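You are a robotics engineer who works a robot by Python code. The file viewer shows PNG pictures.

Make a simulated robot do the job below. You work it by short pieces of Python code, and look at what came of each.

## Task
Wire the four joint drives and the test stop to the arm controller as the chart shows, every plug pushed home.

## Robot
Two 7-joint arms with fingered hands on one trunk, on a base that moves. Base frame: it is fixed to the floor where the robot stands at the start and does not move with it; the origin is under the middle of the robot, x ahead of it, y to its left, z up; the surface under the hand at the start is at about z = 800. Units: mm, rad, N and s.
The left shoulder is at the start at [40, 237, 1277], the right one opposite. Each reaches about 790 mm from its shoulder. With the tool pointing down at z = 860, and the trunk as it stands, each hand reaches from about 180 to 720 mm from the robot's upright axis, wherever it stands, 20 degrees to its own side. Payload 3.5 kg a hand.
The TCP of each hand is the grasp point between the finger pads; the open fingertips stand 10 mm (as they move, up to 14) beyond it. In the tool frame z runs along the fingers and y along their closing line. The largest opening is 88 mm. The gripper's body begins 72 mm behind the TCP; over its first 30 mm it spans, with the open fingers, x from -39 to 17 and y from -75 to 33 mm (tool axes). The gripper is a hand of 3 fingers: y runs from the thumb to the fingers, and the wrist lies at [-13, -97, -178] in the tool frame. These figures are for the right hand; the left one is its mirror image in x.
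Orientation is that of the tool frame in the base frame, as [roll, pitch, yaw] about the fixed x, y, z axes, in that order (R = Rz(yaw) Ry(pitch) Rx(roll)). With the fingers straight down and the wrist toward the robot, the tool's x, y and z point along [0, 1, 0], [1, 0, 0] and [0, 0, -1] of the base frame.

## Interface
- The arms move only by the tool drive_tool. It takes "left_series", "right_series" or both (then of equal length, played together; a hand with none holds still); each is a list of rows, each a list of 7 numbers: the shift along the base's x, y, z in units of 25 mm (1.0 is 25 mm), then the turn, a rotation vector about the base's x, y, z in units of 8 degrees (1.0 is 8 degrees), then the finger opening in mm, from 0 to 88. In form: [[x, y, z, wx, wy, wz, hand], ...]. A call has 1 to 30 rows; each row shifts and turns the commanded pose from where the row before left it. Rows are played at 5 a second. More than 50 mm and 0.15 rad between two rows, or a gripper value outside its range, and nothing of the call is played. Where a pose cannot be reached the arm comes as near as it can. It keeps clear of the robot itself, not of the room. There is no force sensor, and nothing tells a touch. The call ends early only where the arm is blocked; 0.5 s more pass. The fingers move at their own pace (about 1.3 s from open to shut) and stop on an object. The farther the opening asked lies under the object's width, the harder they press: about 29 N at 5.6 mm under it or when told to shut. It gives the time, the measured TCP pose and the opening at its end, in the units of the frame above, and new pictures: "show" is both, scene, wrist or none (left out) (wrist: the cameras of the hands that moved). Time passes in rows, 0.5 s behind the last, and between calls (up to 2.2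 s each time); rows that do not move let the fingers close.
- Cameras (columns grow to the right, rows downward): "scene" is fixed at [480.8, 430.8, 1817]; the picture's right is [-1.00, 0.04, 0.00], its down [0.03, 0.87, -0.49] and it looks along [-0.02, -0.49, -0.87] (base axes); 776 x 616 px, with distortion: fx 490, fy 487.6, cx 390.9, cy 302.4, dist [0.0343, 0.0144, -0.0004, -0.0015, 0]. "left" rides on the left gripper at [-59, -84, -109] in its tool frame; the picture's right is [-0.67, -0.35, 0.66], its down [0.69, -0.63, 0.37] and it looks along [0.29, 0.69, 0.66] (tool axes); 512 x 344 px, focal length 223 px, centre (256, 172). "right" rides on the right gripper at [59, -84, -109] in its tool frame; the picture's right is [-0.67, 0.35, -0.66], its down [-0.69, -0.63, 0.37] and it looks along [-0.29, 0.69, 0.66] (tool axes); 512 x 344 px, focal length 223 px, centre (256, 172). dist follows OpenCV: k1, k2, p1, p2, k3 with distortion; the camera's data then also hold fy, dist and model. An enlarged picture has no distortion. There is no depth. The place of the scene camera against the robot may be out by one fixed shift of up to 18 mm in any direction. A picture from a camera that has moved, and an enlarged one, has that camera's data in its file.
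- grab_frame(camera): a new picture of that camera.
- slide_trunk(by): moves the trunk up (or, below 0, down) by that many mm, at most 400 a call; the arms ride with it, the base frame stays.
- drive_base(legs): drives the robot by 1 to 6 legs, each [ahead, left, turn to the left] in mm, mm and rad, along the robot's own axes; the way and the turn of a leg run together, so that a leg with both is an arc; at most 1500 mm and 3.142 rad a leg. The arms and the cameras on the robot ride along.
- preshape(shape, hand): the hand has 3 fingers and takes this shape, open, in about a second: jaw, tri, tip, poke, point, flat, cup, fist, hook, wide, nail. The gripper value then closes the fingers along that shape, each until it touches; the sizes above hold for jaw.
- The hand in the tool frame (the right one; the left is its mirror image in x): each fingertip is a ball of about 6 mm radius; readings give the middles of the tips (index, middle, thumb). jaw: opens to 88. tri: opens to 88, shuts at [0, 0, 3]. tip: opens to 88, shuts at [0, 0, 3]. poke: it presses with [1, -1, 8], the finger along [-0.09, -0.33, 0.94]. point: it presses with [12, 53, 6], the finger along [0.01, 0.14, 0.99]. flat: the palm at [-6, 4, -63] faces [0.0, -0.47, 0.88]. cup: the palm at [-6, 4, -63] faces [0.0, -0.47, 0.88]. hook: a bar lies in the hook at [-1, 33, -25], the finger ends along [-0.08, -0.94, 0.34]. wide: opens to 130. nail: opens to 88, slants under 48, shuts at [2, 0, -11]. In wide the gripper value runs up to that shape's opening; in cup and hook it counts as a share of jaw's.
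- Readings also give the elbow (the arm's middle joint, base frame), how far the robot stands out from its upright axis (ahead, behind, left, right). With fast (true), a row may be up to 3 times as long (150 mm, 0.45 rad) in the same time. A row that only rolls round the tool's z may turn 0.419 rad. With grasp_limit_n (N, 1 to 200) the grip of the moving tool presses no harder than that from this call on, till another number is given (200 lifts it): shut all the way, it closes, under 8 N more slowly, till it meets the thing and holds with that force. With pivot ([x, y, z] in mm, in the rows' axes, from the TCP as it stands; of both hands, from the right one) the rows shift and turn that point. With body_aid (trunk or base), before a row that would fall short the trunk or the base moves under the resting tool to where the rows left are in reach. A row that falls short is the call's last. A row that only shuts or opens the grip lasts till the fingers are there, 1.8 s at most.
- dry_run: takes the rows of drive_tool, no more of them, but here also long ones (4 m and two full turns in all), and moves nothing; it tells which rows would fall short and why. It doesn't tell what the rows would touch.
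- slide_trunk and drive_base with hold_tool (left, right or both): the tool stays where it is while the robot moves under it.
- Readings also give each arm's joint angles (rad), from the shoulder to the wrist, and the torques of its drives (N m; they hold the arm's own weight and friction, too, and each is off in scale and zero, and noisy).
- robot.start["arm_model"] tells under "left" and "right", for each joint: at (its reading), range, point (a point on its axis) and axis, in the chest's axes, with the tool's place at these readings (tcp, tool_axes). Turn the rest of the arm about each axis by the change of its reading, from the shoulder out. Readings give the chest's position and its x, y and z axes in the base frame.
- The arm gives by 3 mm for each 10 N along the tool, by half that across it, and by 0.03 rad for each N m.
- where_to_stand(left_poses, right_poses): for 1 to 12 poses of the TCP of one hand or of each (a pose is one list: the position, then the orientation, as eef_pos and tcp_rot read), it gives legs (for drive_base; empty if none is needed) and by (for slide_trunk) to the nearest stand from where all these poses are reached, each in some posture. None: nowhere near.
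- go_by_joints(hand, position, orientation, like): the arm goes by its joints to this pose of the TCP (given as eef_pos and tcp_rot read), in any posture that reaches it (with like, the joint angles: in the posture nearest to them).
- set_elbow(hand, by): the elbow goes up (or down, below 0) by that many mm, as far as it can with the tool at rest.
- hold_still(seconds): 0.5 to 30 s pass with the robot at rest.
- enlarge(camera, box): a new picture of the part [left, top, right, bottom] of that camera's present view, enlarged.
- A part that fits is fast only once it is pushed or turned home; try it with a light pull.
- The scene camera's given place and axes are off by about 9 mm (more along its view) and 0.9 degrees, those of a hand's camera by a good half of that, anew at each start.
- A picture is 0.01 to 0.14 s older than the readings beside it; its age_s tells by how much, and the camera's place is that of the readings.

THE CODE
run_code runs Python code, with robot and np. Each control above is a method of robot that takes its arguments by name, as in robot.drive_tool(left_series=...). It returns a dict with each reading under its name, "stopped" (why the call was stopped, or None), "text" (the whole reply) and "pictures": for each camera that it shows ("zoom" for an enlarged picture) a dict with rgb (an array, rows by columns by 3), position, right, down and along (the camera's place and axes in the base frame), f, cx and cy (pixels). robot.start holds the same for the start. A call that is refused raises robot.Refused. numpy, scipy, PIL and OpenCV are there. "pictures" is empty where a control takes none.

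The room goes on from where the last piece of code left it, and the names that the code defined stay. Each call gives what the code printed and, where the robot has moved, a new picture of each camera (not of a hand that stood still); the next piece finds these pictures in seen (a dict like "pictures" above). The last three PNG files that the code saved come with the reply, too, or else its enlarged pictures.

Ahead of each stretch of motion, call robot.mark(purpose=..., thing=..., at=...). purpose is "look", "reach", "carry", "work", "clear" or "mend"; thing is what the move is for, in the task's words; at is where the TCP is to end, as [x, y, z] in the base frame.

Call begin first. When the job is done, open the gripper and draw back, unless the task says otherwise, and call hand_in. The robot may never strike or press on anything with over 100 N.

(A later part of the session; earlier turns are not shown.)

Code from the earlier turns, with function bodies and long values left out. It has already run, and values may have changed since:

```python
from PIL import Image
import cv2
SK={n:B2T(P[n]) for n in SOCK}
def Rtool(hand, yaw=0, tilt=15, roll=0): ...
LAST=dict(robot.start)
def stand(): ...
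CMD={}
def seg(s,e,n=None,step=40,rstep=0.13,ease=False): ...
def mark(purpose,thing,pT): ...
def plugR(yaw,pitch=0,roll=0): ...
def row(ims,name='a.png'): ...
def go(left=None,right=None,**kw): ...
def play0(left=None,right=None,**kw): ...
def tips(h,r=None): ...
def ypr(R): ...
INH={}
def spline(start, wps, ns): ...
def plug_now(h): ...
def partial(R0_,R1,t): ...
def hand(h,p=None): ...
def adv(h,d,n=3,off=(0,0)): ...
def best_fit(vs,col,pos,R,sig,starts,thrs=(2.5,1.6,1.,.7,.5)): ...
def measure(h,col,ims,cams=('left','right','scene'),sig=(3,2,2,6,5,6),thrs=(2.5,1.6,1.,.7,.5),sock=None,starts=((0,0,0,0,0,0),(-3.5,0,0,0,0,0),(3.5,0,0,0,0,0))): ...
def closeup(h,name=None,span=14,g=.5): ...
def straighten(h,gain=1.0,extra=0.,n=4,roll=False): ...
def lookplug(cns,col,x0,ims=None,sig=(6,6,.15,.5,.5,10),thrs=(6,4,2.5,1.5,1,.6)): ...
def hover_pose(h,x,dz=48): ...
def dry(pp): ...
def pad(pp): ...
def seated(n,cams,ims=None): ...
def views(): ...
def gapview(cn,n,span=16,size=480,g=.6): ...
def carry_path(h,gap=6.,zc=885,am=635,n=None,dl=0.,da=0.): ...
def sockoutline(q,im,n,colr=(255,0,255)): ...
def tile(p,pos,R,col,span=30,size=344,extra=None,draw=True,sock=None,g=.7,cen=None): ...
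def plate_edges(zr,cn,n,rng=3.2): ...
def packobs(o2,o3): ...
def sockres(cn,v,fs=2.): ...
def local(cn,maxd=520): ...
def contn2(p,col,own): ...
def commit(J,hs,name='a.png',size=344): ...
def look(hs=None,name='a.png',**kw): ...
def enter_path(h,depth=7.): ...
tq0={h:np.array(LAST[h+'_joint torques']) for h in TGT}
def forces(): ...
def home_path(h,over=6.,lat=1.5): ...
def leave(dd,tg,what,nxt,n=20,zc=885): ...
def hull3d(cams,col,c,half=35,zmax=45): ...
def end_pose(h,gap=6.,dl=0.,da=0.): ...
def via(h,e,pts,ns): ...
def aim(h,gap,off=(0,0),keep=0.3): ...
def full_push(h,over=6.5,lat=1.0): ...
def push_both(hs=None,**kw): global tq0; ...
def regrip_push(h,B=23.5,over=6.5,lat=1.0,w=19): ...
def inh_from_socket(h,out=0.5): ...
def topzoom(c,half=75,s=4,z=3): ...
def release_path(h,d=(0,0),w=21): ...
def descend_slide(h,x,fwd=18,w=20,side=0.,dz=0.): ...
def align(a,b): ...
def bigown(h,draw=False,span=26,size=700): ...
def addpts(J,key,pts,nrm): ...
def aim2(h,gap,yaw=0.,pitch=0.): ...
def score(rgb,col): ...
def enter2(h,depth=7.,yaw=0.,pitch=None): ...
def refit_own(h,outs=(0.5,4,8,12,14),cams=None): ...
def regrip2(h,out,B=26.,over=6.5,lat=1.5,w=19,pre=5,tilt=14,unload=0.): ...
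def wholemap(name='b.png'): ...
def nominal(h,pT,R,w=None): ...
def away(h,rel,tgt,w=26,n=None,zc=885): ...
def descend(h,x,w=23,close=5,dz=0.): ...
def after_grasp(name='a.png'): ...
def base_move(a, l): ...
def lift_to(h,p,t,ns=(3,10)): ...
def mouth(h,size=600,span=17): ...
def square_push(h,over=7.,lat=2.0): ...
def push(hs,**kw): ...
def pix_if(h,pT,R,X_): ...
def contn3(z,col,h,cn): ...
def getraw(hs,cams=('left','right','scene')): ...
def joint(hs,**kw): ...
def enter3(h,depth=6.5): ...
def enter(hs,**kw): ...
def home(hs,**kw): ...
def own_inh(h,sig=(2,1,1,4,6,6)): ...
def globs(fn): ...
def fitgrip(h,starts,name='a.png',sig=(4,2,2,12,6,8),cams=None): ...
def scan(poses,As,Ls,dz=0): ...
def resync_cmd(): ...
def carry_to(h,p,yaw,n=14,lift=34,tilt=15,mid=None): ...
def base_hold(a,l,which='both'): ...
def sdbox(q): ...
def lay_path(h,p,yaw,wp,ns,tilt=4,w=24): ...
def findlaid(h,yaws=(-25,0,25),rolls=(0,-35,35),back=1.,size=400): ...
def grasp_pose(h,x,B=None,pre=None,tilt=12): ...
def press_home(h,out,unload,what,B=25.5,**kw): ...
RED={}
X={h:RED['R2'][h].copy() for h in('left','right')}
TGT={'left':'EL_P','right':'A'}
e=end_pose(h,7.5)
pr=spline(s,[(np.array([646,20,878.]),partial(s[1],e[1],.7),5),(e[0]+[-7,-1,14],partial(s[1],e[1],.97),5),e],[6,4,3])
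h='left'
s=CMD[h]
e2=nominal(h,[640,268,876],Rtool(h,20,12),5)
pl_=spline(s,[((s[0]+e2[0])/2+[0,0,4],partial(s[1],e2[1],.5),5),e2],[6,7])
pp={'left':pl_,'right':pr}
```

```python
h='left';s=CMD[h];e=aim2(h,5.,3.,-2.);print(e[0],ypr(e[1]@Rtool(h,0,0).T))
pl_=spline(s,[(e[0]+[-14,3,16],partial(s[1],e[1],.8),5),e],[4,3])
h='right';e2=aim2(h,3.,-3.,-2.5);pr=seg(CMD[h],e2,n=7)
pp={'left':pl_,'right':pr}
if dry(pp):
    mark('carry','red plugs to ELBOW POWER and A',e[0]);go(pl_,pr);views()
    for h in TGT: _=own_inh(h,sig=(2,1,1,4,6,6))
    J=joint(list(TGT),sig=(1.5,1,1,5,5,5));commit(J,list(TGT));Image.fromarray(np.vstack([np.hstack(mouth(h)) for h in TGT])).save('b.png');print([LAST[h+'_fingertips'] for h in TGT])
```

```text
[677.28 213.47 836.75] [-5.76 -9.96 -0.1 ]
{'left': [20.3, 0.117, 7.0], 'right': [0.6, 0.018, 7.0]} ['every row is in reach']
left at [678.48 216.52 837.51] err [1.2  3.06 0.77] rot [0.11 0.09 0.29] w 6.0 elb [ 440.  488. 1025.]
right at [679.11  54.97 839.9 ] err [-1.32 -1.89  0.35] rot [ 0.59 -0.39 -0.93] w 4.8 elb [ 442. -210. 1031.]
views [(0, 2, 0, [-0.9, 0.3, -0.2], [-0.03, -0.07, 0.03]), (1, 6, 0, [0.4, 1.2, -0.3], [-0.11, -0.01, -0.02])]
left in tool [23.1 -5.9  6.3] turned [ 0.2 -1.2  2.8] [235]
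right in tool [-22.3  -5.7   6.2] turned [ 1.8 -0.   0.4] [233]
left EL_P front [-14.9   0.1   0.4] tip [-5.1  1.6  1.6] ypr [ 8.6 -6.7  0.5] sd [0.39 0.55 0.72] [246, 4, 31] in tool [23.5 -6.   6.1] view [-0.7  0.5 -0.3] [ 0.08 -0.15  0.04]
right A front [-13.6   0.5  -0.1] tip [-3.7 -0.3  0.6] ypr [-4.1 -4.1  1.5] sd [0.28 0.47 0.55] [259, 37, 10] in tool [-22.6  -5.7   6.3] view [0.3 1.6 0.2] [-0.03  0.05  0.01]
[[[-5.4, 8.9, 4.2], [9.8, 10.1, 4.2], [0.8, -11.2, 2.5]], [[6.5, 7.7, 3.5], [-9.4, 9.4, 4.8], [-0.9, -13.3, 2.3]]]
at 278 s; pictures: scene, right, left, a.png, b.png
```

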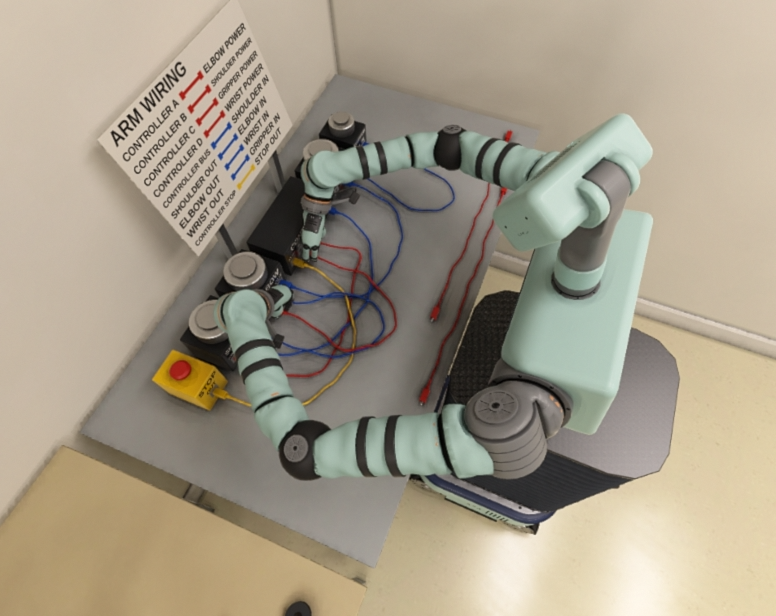

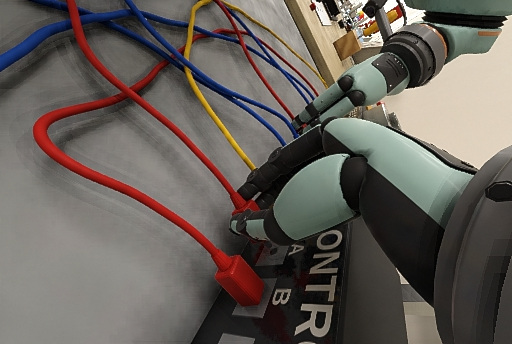

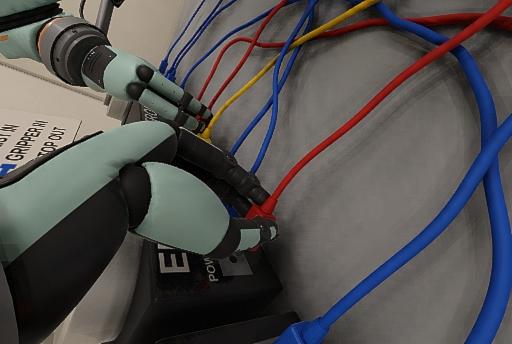

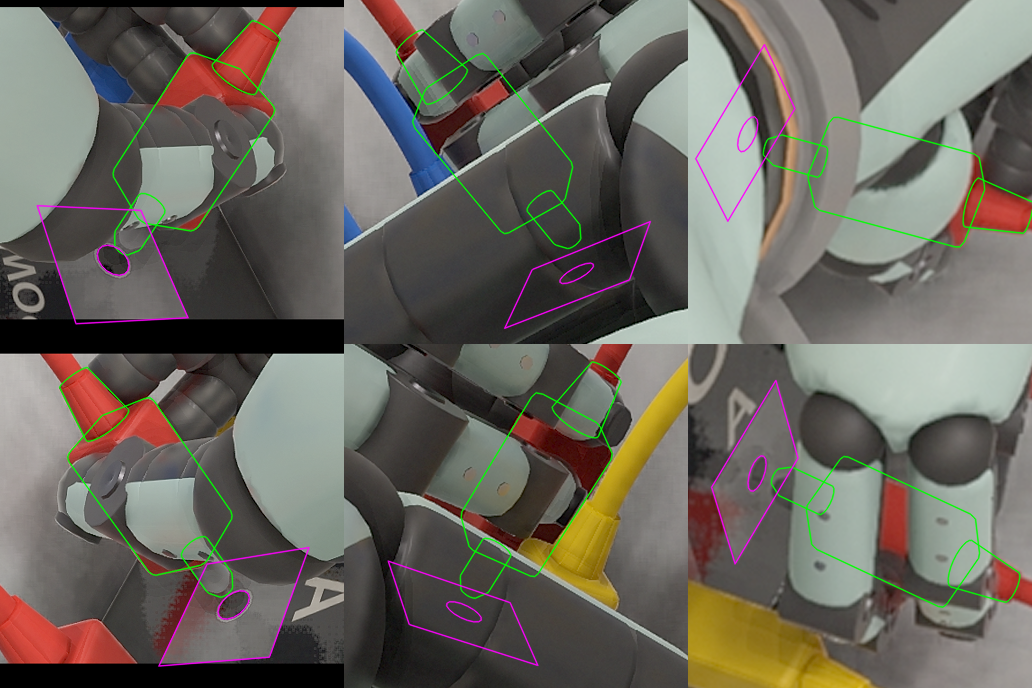

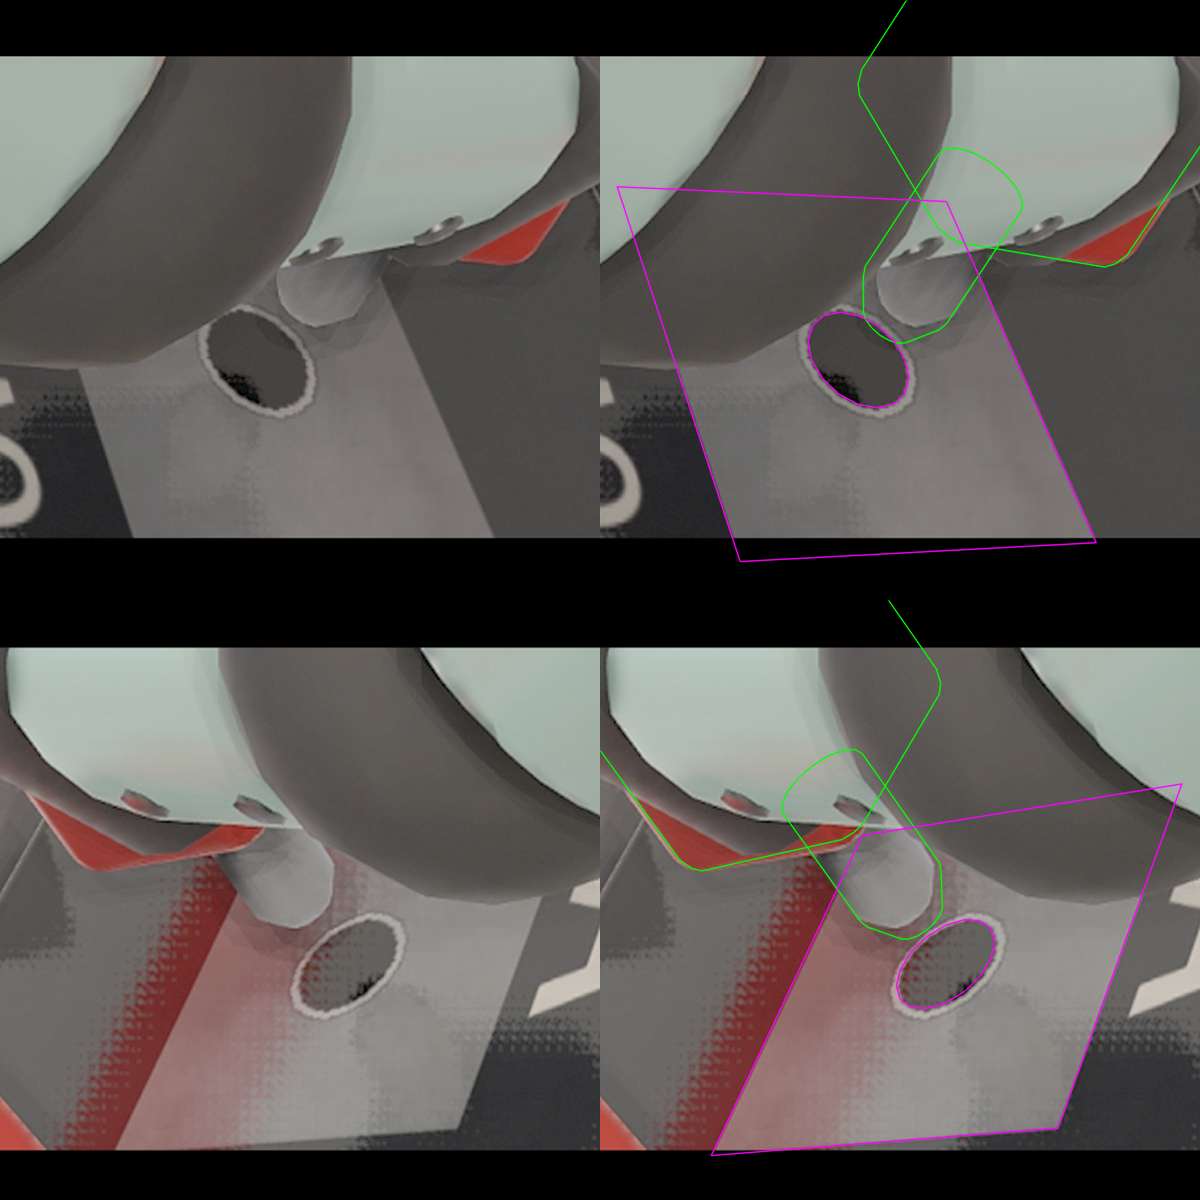

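```python
h='left';pos,R=plug_now(h);p,Rh=hand(h);R2=plugR(7.5,-5.7,0.5);pos2=pos+[0,-.35,-.35];INH[h]=(Rh.T@(pos2-p),Rh.T@R2)
e=aim2(h,2.,3.,-4.);tq0.update({h:np.array(LAST[h+'_joint torques']) for h in TGT});pr=enter3('right',depth=7.);pl_=seg(CMD['left'],e,n=len(pr))
mark('work','red plug into A',pr[-1][0]);go(pl_,pr);views()
for h in TGT: _=own_inh(h,sig=(2,1,1,4,5,5))
J=joint(list(TGT),sig=(1.5,1,1,4,4,4));commit(J,list(TGT));Image.fromarray(np.vstack([np.hstack(mouth(h)) for h in TGT])).save('b.png');forces()
```

```text
left at [680.46 217.65 837.95] err [0.35 2.53 1.26] rot [ 0.07 -0.27  0.37] w 4.6 elb [ 439.  476. 1025.]
right at [687.67  54.18 838.74] err [-3.47 -2.93 -0.2 ] rot [ 0.66 -0.32 -0.66] w 5.6 elb [ 444. -198. 1029.]
views [(1, 3, 0, [-0.4, 0.5, -0.1], [-0.05, -0.03, 0.01]), (0, 7, 0, [1.4, 1.1, -0.4], [-0.1, 0.1, -0.04])]
left in tool [24.  -5.3  5.1] turned [ 0.7 -1.5 -3.4] [241]
right in tool [-21.1  -5.7   5.8] turned [-0.6 -0.8 -0.1] [218]
left EL_P front [-11.7  -1.7  -0. ] tip [-1.8 -1.5  1.3] ypr [ 1.2 -7.6  0.6] sd [0.34 0.48 0.58] [260, 2, 22] in tool [24.3 -5.2  5.3] view [-0.5  0.8  0.8] [-0.07 -0.01 -0.01]
right A front [-6.3 -0.4  0.7] tip [ 3.6 -1.4  1.9] ypr [-5.4 -6.6  2.1] sd [0.26 0.39 0.45] [232, 33, 19] in tool [-21.   -5.9   5.4] view [ 1.3  1.3 -0.2] [-0.08  0.13 -0.  ]
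left F [-0.1  0.  -1.2] [[-5.3, 8.4, 3.8], [9.8, 10.1, 4.2], [0.8, -11.2, 2.5]]
right F [ 8.7  1.5 -1.7] [[6.5, 9.3, 4.6], [-8.6, 8.3, 3.3], [-0.4, -12.6, 3.2]]
at 280 s; pictures: scene, right, left, a.png, b.png
```

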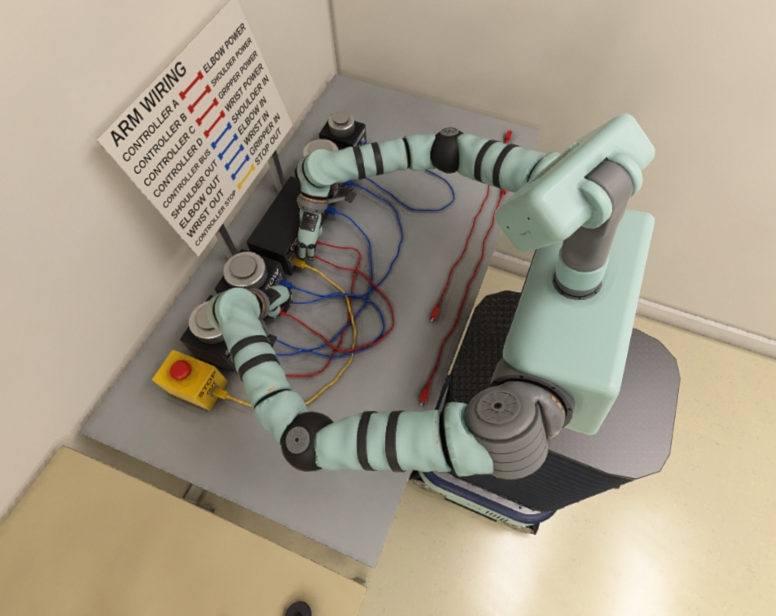

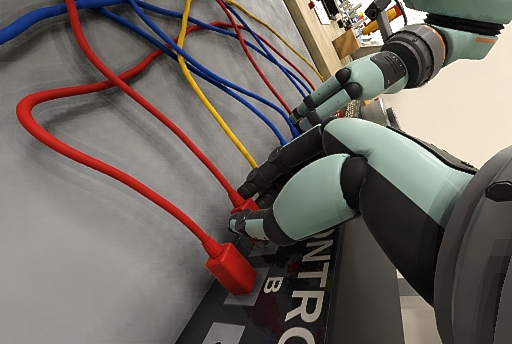

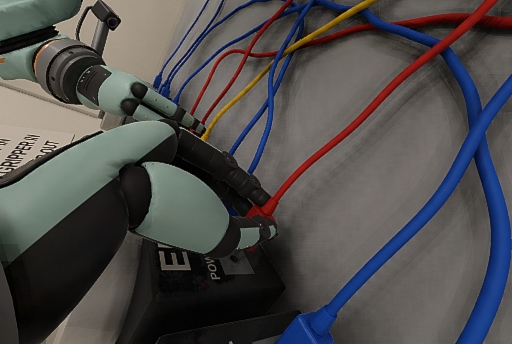

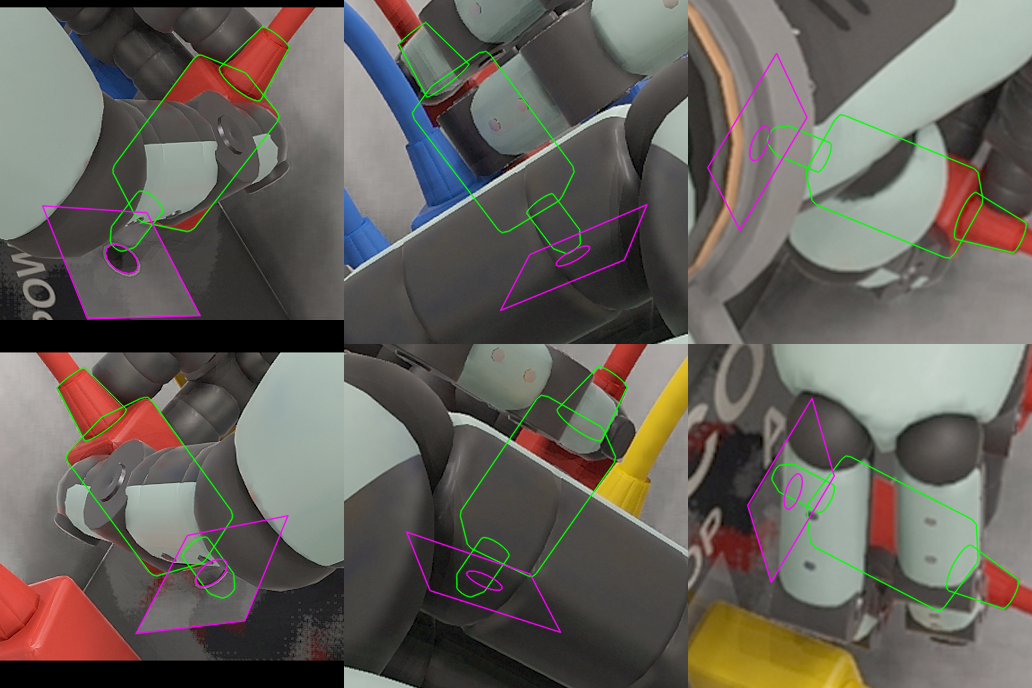

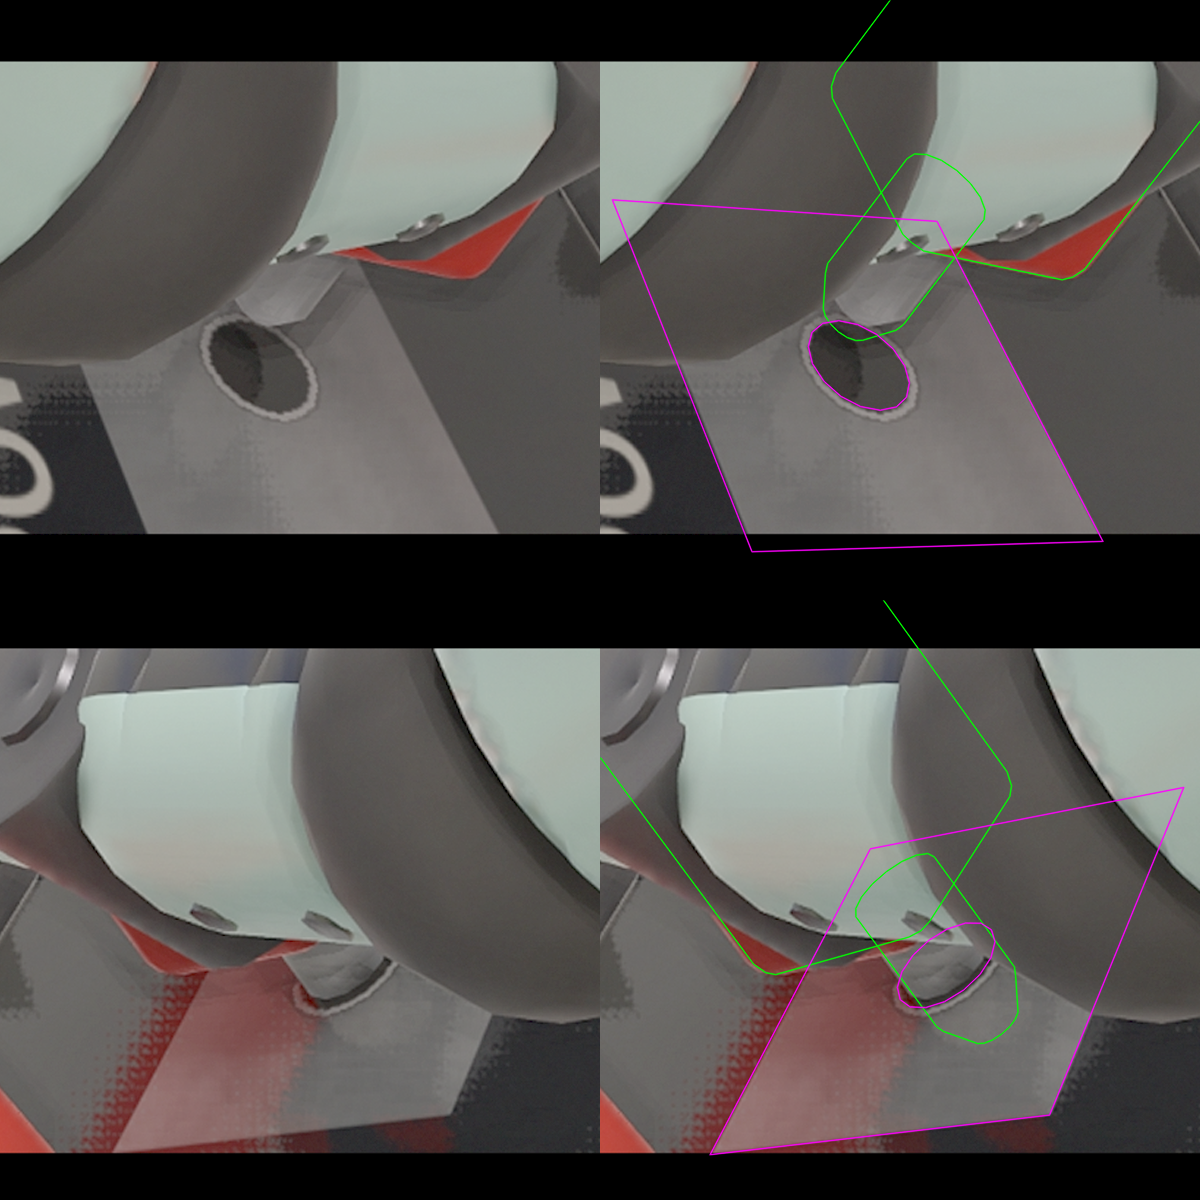

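```python
s=CMD['right'];m=(s[0]+[3,-.7,.7],s[1],s[2]);e=(s[0]+[9.5,-1.6,1.2],s[1],s[2]);pr=[s]+seg(s,m,n=2)+seg(m,e,n=3)
s=CMD['left'];a=(s[0]+[0,1.8,-.9],s[1],s[2]);e=(s[0]+[9,2.,-.2],s[1],s[2]);pl_=[a,a]+seg(a,e,n=4)
mark('work','red plugs into A and ELBOW POWER',pr[-1][0]);go(pl_,pr);views()
for h in TGT: _=own_inh(h,sig=(2,1,1,4,5,5))
J=joint(list(TGT),sig=(1.5,1,1,4,4,4));commit(J,list(TGT));Image.fromarray(np.vstack([np.hstack(mouth(h)) for h in TGT])).save('b.png');forces()
```

```text
left at [689.1  218.94 838.33] err [-0.01  1.83  1.84] rot [ 0.08 -0.08  0.2 ] w 4.5 elb [ 446.  468. 1029.]
right at [695.64  53.08 840.89] err [-4.99 -2.44  0.75] rot [ 0.63 -0.22 -0.77] w 6.0 elb [ 446. -186. 1029.]
views [(0, 2, 0, [-0.1, 0.6, -0.3], [-0.05, -0.01, 0.0]), (1, 10, 1, [1.4, 2.4, 0.6], [-0.19, 0.08, -0.07])]
left in tool [21.7 -5.1  5.4] turned [-0.2  0.3  1.1] [219]
right in tool [-12.8  -4.4   4.8] turned [-2.1  1.8  5.5] [259]
left EL_P front [-6.1  0.2 -0.5] tip [3.8 0.4 0.6] ypr [ 1.6 -6.3  0.9] sd [0.26 0.39 0.43] [238, 17, 33] in tool [21.9 -4.8  6. ] view [ 0.1  0.8 -0.2] [ 0.06 -0.09  0.02]
right A front [-4.9 -0.3  0.3] tip [ 5.1 -0.1  1. ] ypr [ 1.2 -4.  -1.2] sd [0.19 0.39 0.41] [285, 107, 76] in tool [-13.1  -3.5   5.8] view [1.2 2.9 0.9] [-0.08  0.16 -0.07]
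left F [ 8.6 -0.9 -0.3] [[-5.6, 9.8, 3.8], [9.8, 10.1, 4.2], [-1.2, -11.5, 3.5]]
right F [ 4.5  1.3 -0.2] [[6.5, 9.3, 4.6], [-8.6, 8.3, 3.3], [0.3, -12.4, 2.8]]
at 282 s; pictures: scene, right, left, a.png, b.png
```

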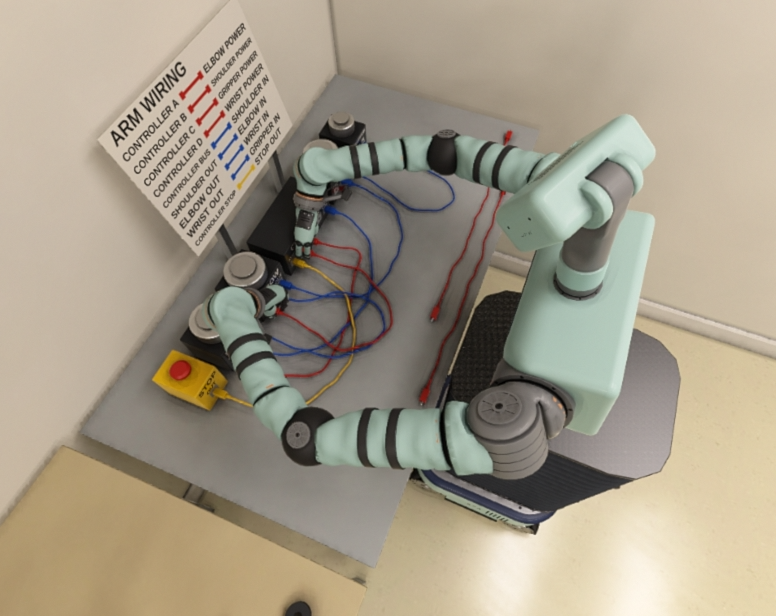

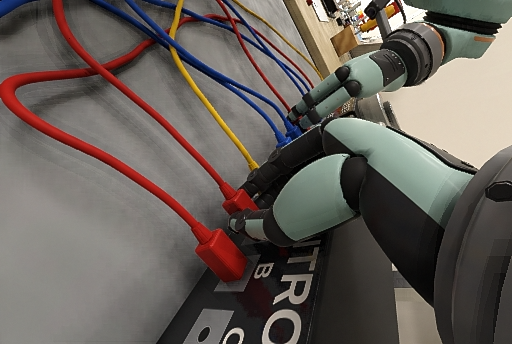

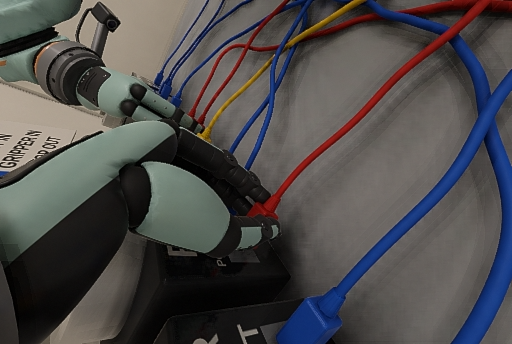

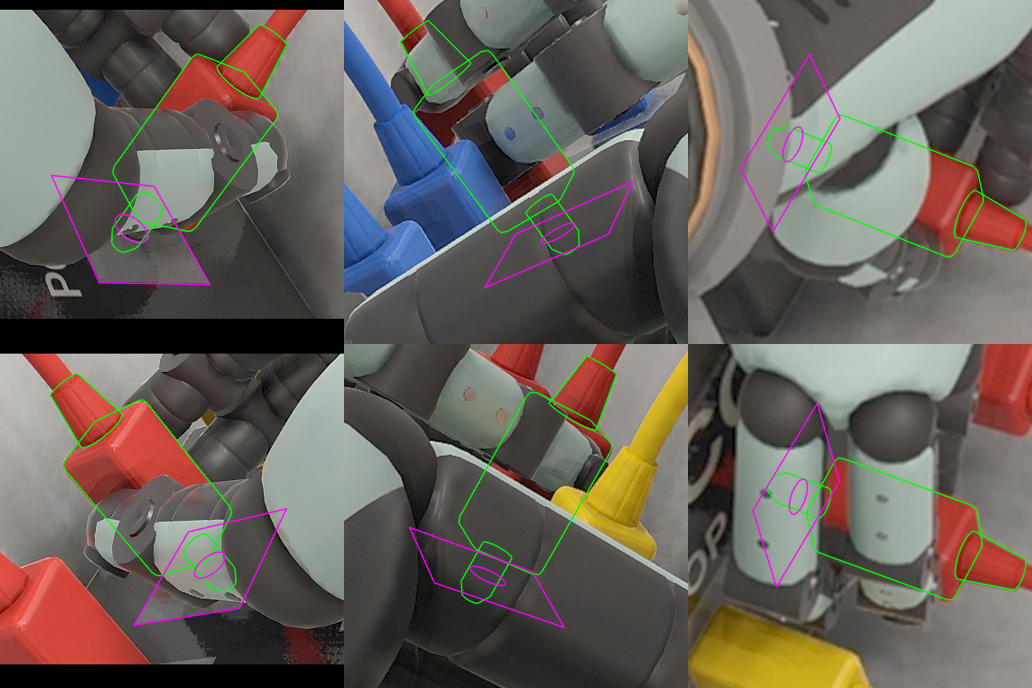

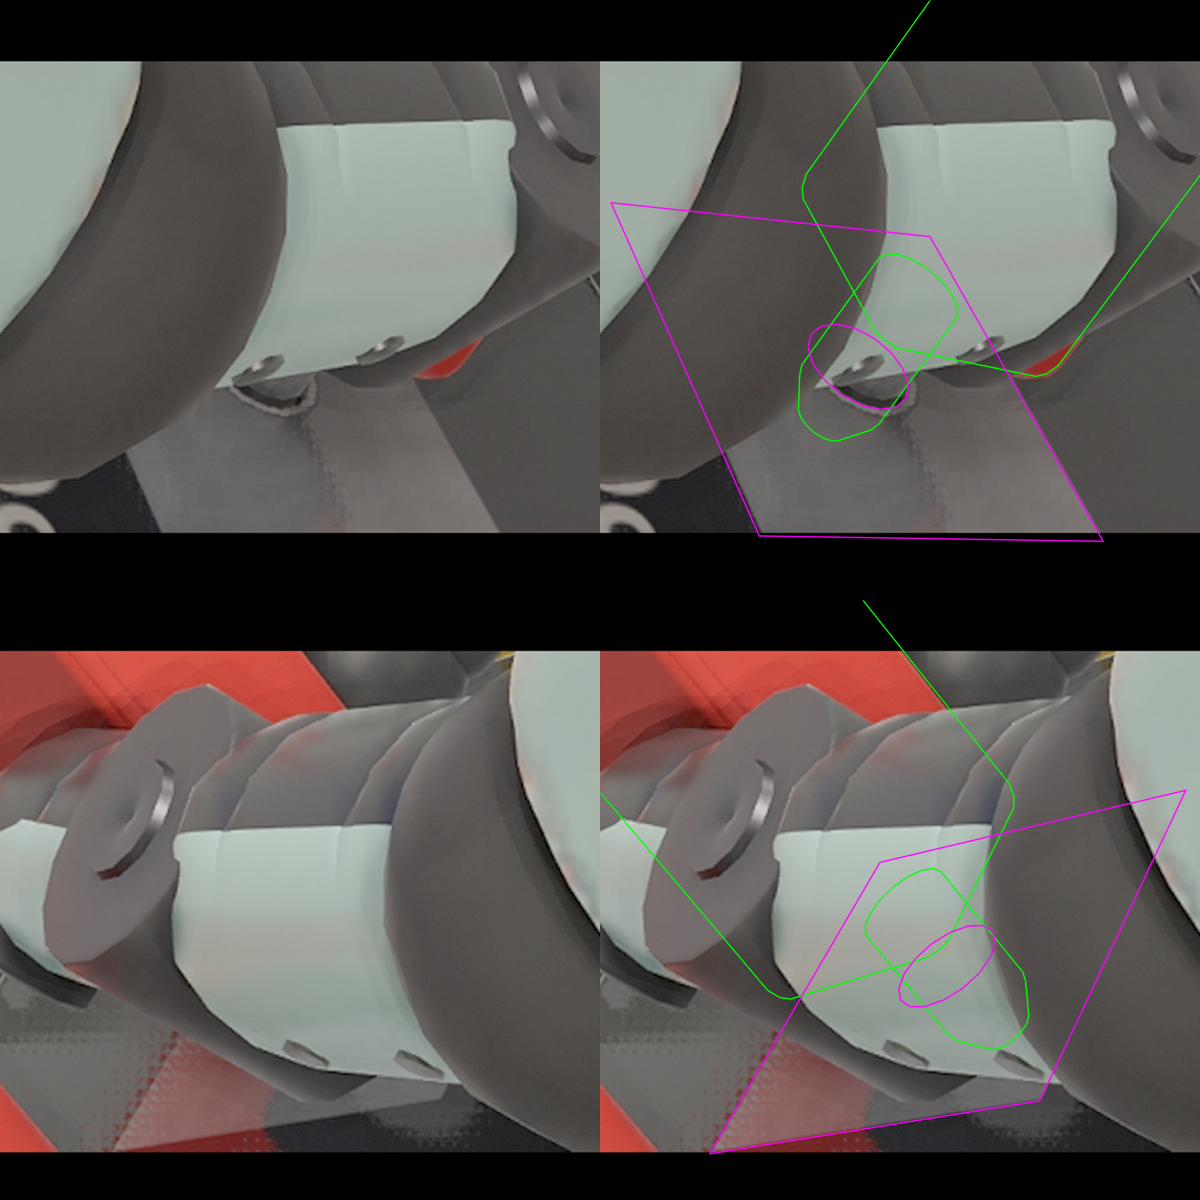

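```python
pr_full=regrip2('right',4.9,unload=3.5,B=26.,w=17,pre=5,tilt=13,lat=1.5);pr=pr_full[:6]
s=CMD['left'];pl_=seg(s,(s[0]+[4.5,.3,1.3],s[1],s[2]),n=3);pl_+=[pl_[-1]]*3
go(pl_,pr);views()
refit_own('right',(3,5,7));_=own_inh('left',sig=(3,1,1,4,5,5))
J=joint(list(TGT),sig=(2.5,1.5,1.5,6,6,6));commit(J,list(TGT));forces()
for h in TGT: pos,R=plug_now(h);print(h,'tips in plug frame',((tips(h)-pos)@R).round(1).tolist())
```

```text
left at [697.04 219.89 838.35] err [3.43 2.48 0.56] rot [ 0.08 -0.11  0.3 ] w 4.4 elb [ 451.  464. 1031.]
right at [684.82  52.36 839.31] err [-0.39 -2.7   0.42] rot [ 1.11 -0.28 -0.96] w 17.6 elb [ 435. -227. 1036.]
views [(0, 4, 0, [-0.1, -0.4, -0.0], [0.04, 0.0, 0.01]), (0, 7, 0, [0.7, 1.1, -0.5], [-0.14, 0.06, 0.01])]
right [-5.1  -0.4   0.03] [ 3.63 -3.02 -0.39] [164]
left in tool [15.4 -3.4  5.3] turned [ 0.3  3.1 -6.3] [258]
left EL_P front [-5.4  0.3 -0.4] tip [ 4.5 -0.1  0.6] ypr [-2.7 -5.6  1.2] sd [0.21 0.39 0.39] [272, 90, 64] in tool [15.7 -3.7  5.1] view [ 0.1 -0.1  0.1] [ 0.12 -0.05  0.02]
right A front [-4.7 -0.2 -0.1] tip [5.2 0.3 0.5] ypr [ 3.  -3.8 -0. ] sd [0.28 0.62 0.67] [198, 35, 3] in tool [-25.6  -2.1  10.1] view [ 0.7  1.2 -0.5] [-0.11  0.08  0.01]
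left F [ 1.7 -2.4 -1.4] [[-5.0, 10.3, 4.3], [8.6, 9.4, 4.1], [-1.3, -13.4, 2.3]]
right F [-1.6  3.9 -2.5] [[5.9, 15.6, 3.8], [-8.5, 12.4, 2.0], [-0.6, -17.4, 2.8]]
left tips in plug frame [[-22.3, -11.2, 0.3], [-8.7, -12.0, 1.2], [-15.7, 11.9, 1.5]]
right tips in plug frame [[-32.6, 16.7, 1.4], [-18.6, 13.9, 5.4], [-25.4, -16.1, 3.1]]
at 283 s; pictures: scene, right, left, a.png
```

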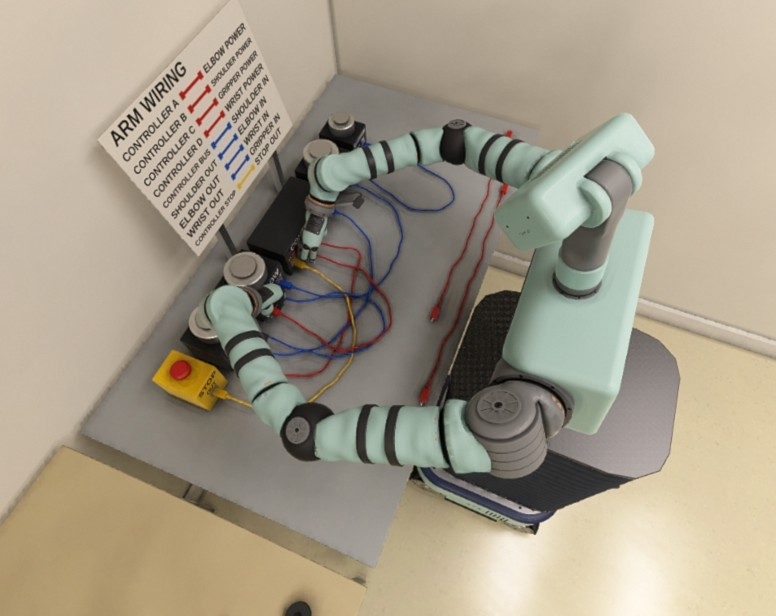

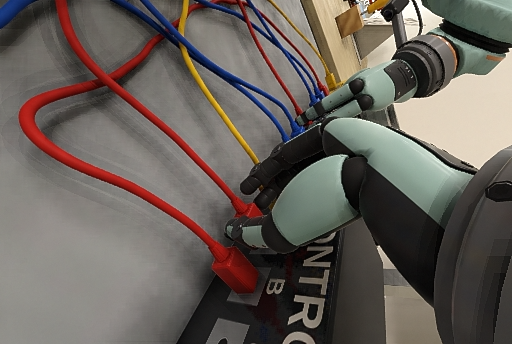

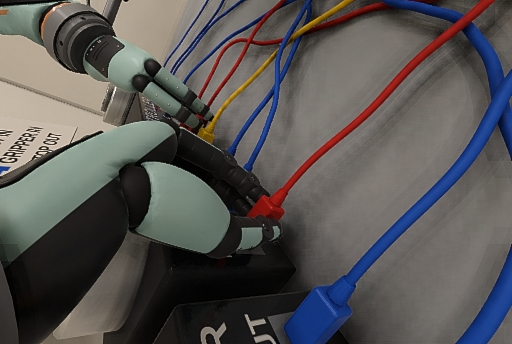

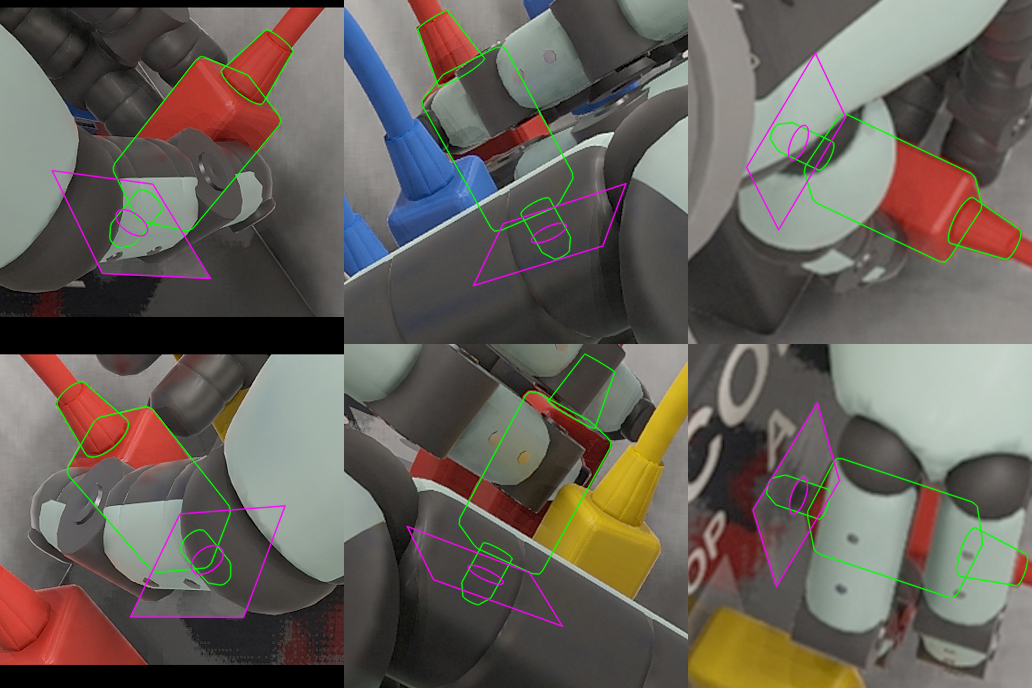

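```python
def regrip3(h,out,B=26.,over=6.5,lat=1.2,w=16,pre=5,tilt=13,unload=0.,dz=2.,rise=1.8,dl=0.):
    S=SK[TGT[h]];s=CMD[h];sg=1 if h=='left' else -1;R=Rtool(h,-sg*pre,tilt)
    p,Rh=hand(h);free=p+[unload,0,0];c=s[0]+np.array([S[0]-out-B,S[1]-sg*0.3+dl,S[2]+dz])-free;Rc=R@Rh.T@s[1];u=s[0]-[unload+1,0,0];e=c+[out+over,sg*lat-dl,rise]
    return [(u,s[1],s[2]),(u,s[1],w)]+seg((u,s[1],w),(c,Rc,w),n=3)+[(c,Rc,w),(c,Rc,4),(c,Rc,4),(c,Rc,4)]+seg((c,Rc,4),(e,Rc,4),n=4)
s=CMD['right'];c=(s[0]+[0,-.8,-1.3],s[1],4);pr=[c,c,c]+seg(c,(c[0]+[4.7+7,-.6,1.6],c[1],4),n=4)
pl_=regrip3('left',5.4,unload=0.,B=26.3)
pr=[s]*(len(pl_)-len(pr))+pr
pp={'left':pl_,'right':pr}
if dry(pp):
    mark('work','red plugs pressed home in A and ELBOW POWER',pr[-1][0]);go(pl_,pr);views()
    for h in TGT: refit_own(h,(0.5,3,5.5))
    J=joint(list(TGT),sig=(2,1.2,1.2,4,3,4));commit(J,list(TGT));forces()
```

```text
{'left': [3.0, 0.04, 13.0], 'right': [3.0, 0.0, 13.0]} ['every row is in reach']
left at [694.09 220.33 839.67] err [-1.8   1.62  0.48] rot [-0.09  0.25  0.1 ] w 6.1 elb [ 439.  484. 1024.]
right at [691.28  51.95 838.12] err [-5.63 -1.71 -1.07] rot [ 0.74 -0.2  -0.69] w 5.5 elb [ 440. -213. 1032.]
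views [(0, 6, 0, [-0.6, 0.8, -0.3], [-0.08, -0.05, 0.01]), (0, 9, 0, [2.0, 0.4, 0.3], [-0.03, 0.12, -0.05])]
left [-1.82  1.14  1.25] [ 0.67 -1.68  2.6 ] [177]
right [-2.08 -0.61  0.71] [-1.14 -2.86 -2.33] [178]
left EL_P front [-1.2  1.   1. ] tip [8.8 1.5 1.7] ypr [ 2.9 -4.1  0.4] sd [0.39 0.54 0.63] [219, 8, 25] in tool [20.9 -2.2  7.7] view [-0.5  1.1  0. ] [-0.03 -0.07  0.03]
right A front [-1.7 -0.6  0.6] tip [ 8.3 -1.1  1.5] ypr [-3.2 -5.  -0.8] sd [0.23 0.27 0.35] [216, 32, 9] in tool [-22.2  -3.6   8.1] view [1.9 0.6 0.3] [ 0.03  0.14 -0.05]
left F [ 8.1 -0.  -0.8] [[-7.7, 9.0, 3.4], [8.7, 11.1, 3.3], [-4.2, -8.8, 2.0]]
right F [10.7 -0.6 -0.6] [[6.1, 7.9, 2.7], [-10.5, 8.9, 3.9], [3.6, -11.0, 3.4]]
at 287 s; pictures: scene, right, left, a.png
```

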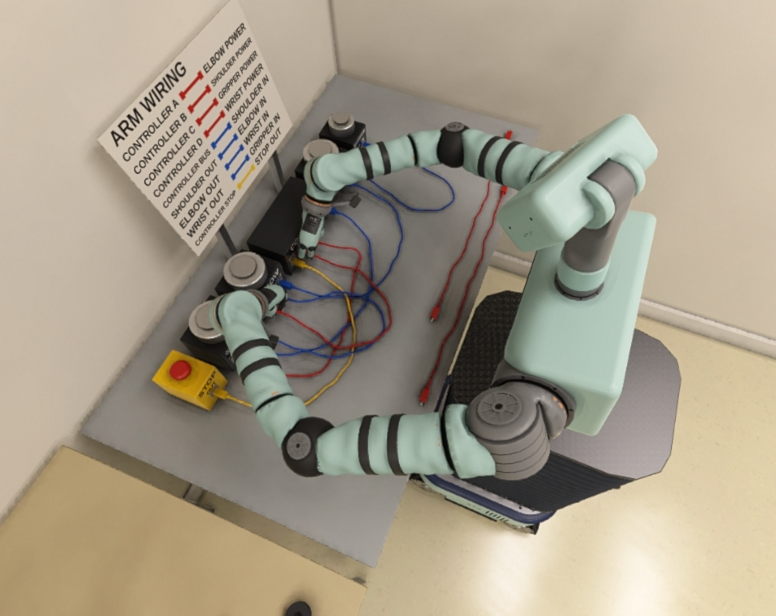

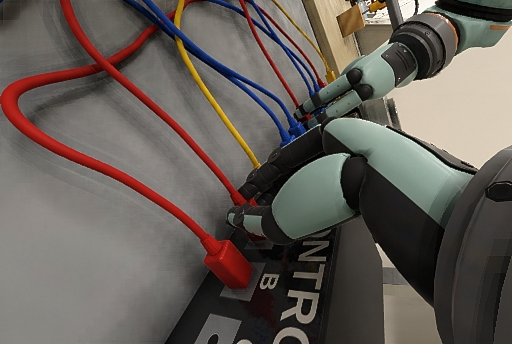

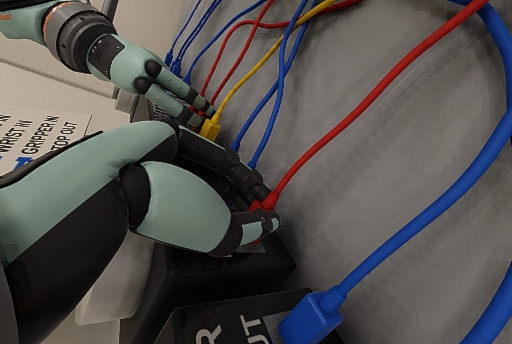

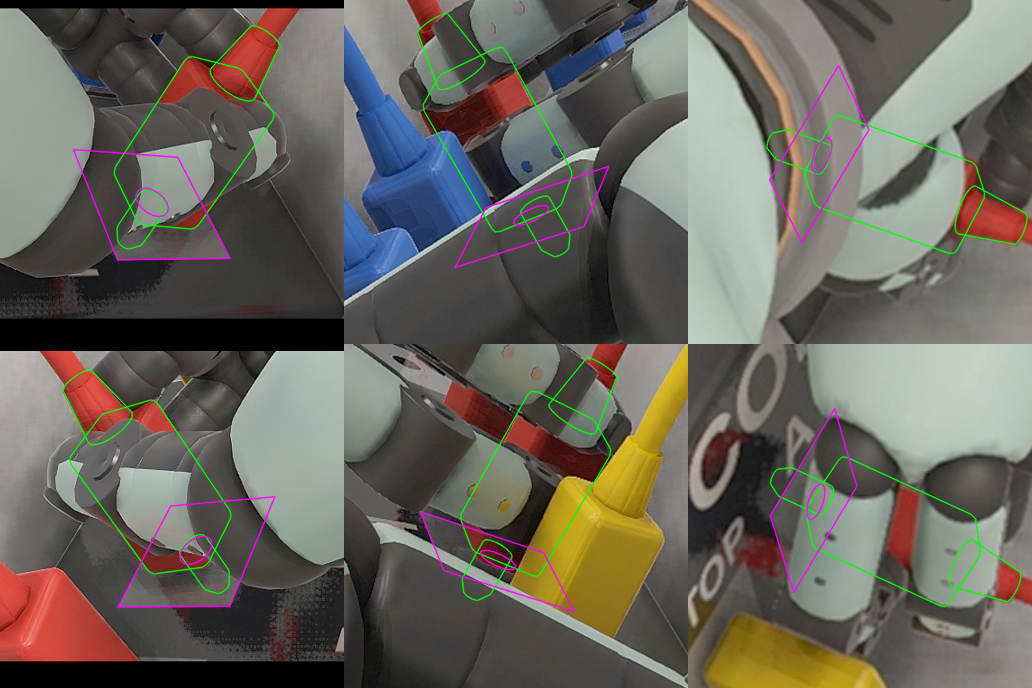

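```python
for h in TGT: seated(TGT[h],[h])
go(adv('left',3.,n=2,off=(0,.5)),adv('right',3.2,n=2,off=(-.3,1.5)));views();ims=[]
for h in TGT: seated(TGT[h],[h],ims)
row(ims,'b.png')
for h in TGT: refit_own(h,(0.3,2))
J=joint(list(TGT),sig=(2,1.2,1.2,4,3,4));commit(J,list(TGT));forces()
```

```text
EL_P front-sock [-0.96  0.28  0.18] ypr [ 0.3 -1.3  4.8] sd 0.32 [224]
A front-sock [-1.69 -0.17  0.19] ypr [-0.4 -2.  -4.5] sd 0.28 [218]
left at [694.88 221.26 840.62] err [-4.01  2.55  0.93] rot [-0.    0.35 -0.04] w 6.8 elb [ 438.  480. 1026.]
right at [692.59  53.98 840.84] err [-7.51  0.62  0.15] rot [ 0.74 -0.21 -0.63] w 5.1 elb [ 441. -212. 1035.]
views [(0, 5, 0, [-1.0, -0.6, 0.5], [0.02, -0.07, 0.01]), (1, 10, 0, [1.1, 0.8, -1.7], [-0.12, 0.07, -0.06])]
EL_P front-sock [-0.78  0.18  0.4 ] ypr [3.2 0.7 2.7] sd 0.3 [233]
A front-sock [-0.73  0.02  0.39] ypr [-2.8  0.2 -2.9] sd 0.28 [228]
left [-1.56  1.04  1.53] [3.08 0.38 1.32] [189]
right [-1.64 -0.7   1.39] [-2.34  0.43 -1.76] [182]
left EL_P front [-0.9  0.8  1.3] tip [9.  1.8 1.6] ypr [ 5.3 -1.8 -0.8] sd [0.35 0.48 0.57] [228, 18, 26] in tool [21.  -2.9  8.7] view [-0.9 -0.3  0.8] [ 0.05 -0.1   0.04]
right A front [-0.5 -0.   0.4] tip [ 9.5 -0.6  0.4] ypr [-3.3 -0.3 -2.7] sd [0.22 0.25 0.33] [228, 40, 14] in tool [-21.6  -3.1  10.7] view [ 1.1  1.3 -0.9] [-0.08  0.08 -0.01]
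left F [14.2 -1.2 -0. ] [[-7.4, 9.6, 4.3], [9.4, 11.4, 4.3], [-2.8, -9.2, 1.6]]
right F [15.2 -0.9 -0.2] [[6.1, 7.9, 2.7], [-9.1, 9.7, 4.4], [3.3, -9.6, 3.2]]
at 288 s; pictures: scene, b.png, a.png
```

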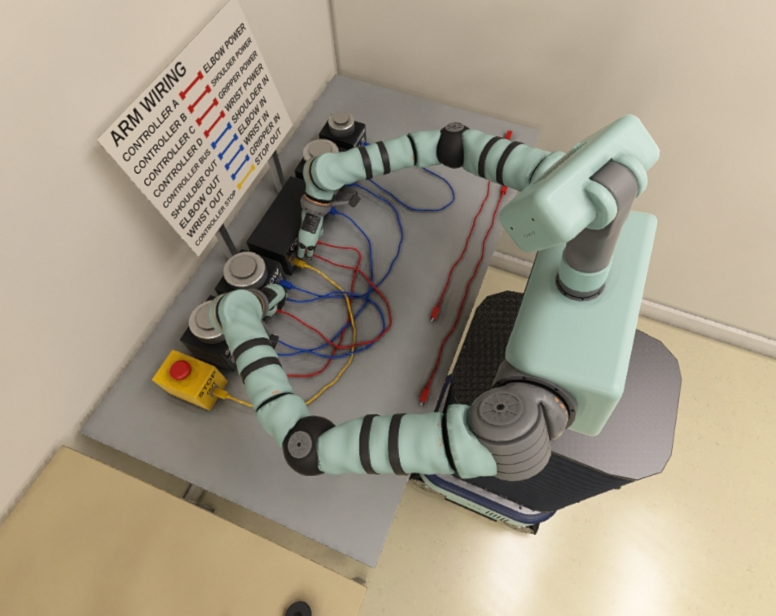

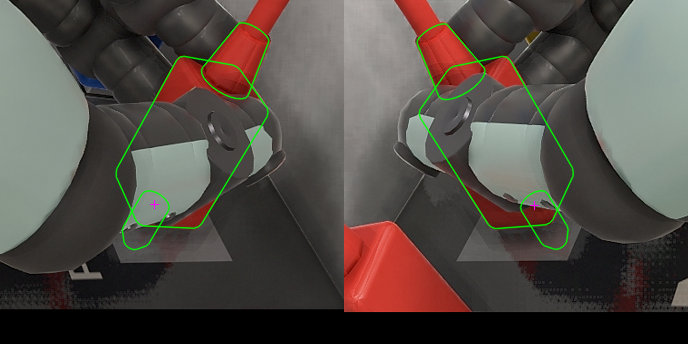

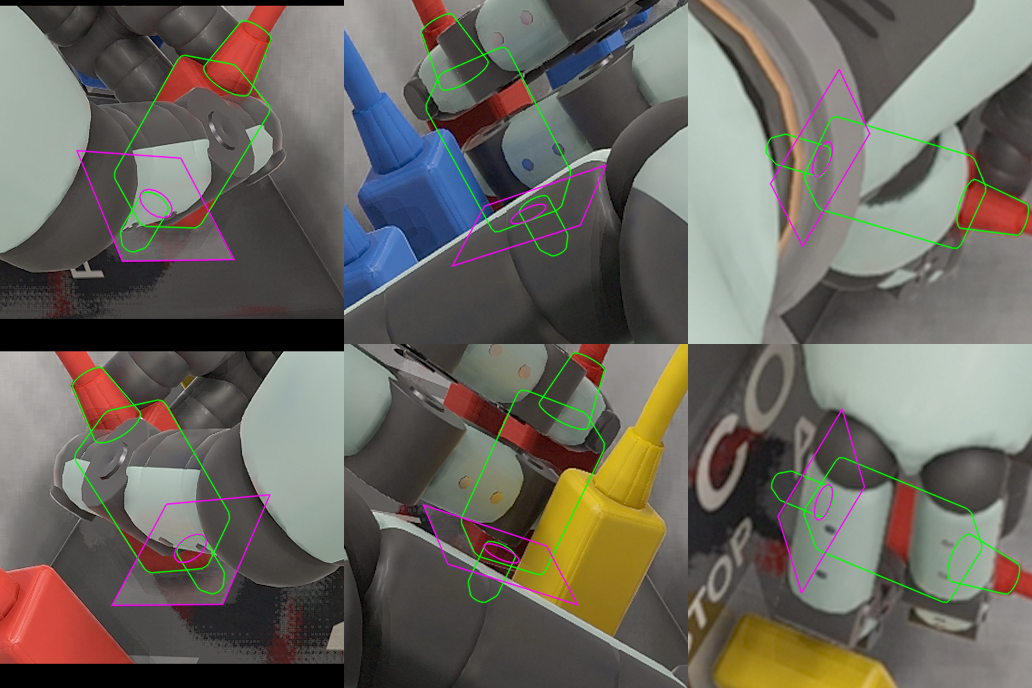

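```python
BACK=18.;X={h:RED['R3'][h].copy() for h in('left','right')};s0=stand();sh=np.array([-80-s0[0],60-s0[1],0])
hv={h:hover_pose(h,X[h],52) for h in X};tg={h:(hv[h][0]-sh,hv[h][1]) for h in X}
pp={'left':away('left',release_path('left',(-6.8,-.3),w=17),tg['left'],w=24,n=19),'right':away('right',release_path('right',(-7.2,1.2),w=17),tg['right'],w=24,n=19)}
if dry(pp):
    mark('clear','red plugs in A and ELBOW POWER',pp['left'][5][0]);r=play0(pp['left'][:6],pp['right'][:6])
    if not r['stopped']:
        mark('reach','red lead for C and GRIPPER POWER',hv['left'][0]);r=go(pp['left'][6:],pp['right'][6:]);views();ims=[]
        for n in('EL_P','A','C_STOP','B'): seated(n,['scene','left'],ims)
        Image.fromarray(np.vstack([np.hstack(ims[:len(ims)//2]),np.hstack(ims[len(ims)//2:2*(len(ims)//2)])])).save('a.png')
```

```text
{'left': [15.6, 0.115, 25.0], 'right': [42.8, 0.115, 25.0]} ['every row is in reach']
left at [532.02 149.44 863.78] err [ 3.18 -0.05  0.86] rot [ 0.21 -0.38  0.02] w 22.3 elb [ 471.  409. 1080.]
right at [ 529.03 -451.1   864.68] err [-1.38 -1.03  1.15] rot [-0.1  -0.69 -0.9 ] w 24.3 elb [ 190. -390. 1202.]
views [(0, 12, 0, [0.1, 0.3, -1.2], [0.03, 0.01, -0.01]), (0, 1, 0, [0.4, 0.5, 0.4], [-0.09, 0.06, 0.03])]
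EL_P front-sock [-0.68 -0.05  0.04] ypr [ 0.6 -0.2  9.8] sd 0.26 [204, 0]
A front-sock [-0.47  0.26  0.46] ypr [ 1.  -3.6  0.5] sd 0.14 [199, 304]
C_STOP front-sock [-0.82  0.16  0.58] ypr [ -1.5  -2.  -21.1] sd 0.16 [185, 314]
B front-sock [-0.94 -0.33  0.21] ypr [ 2.   0.9 -2.7] sd 0.24 [199]
at 296 s; pictures: scene, right, left, a.png
```

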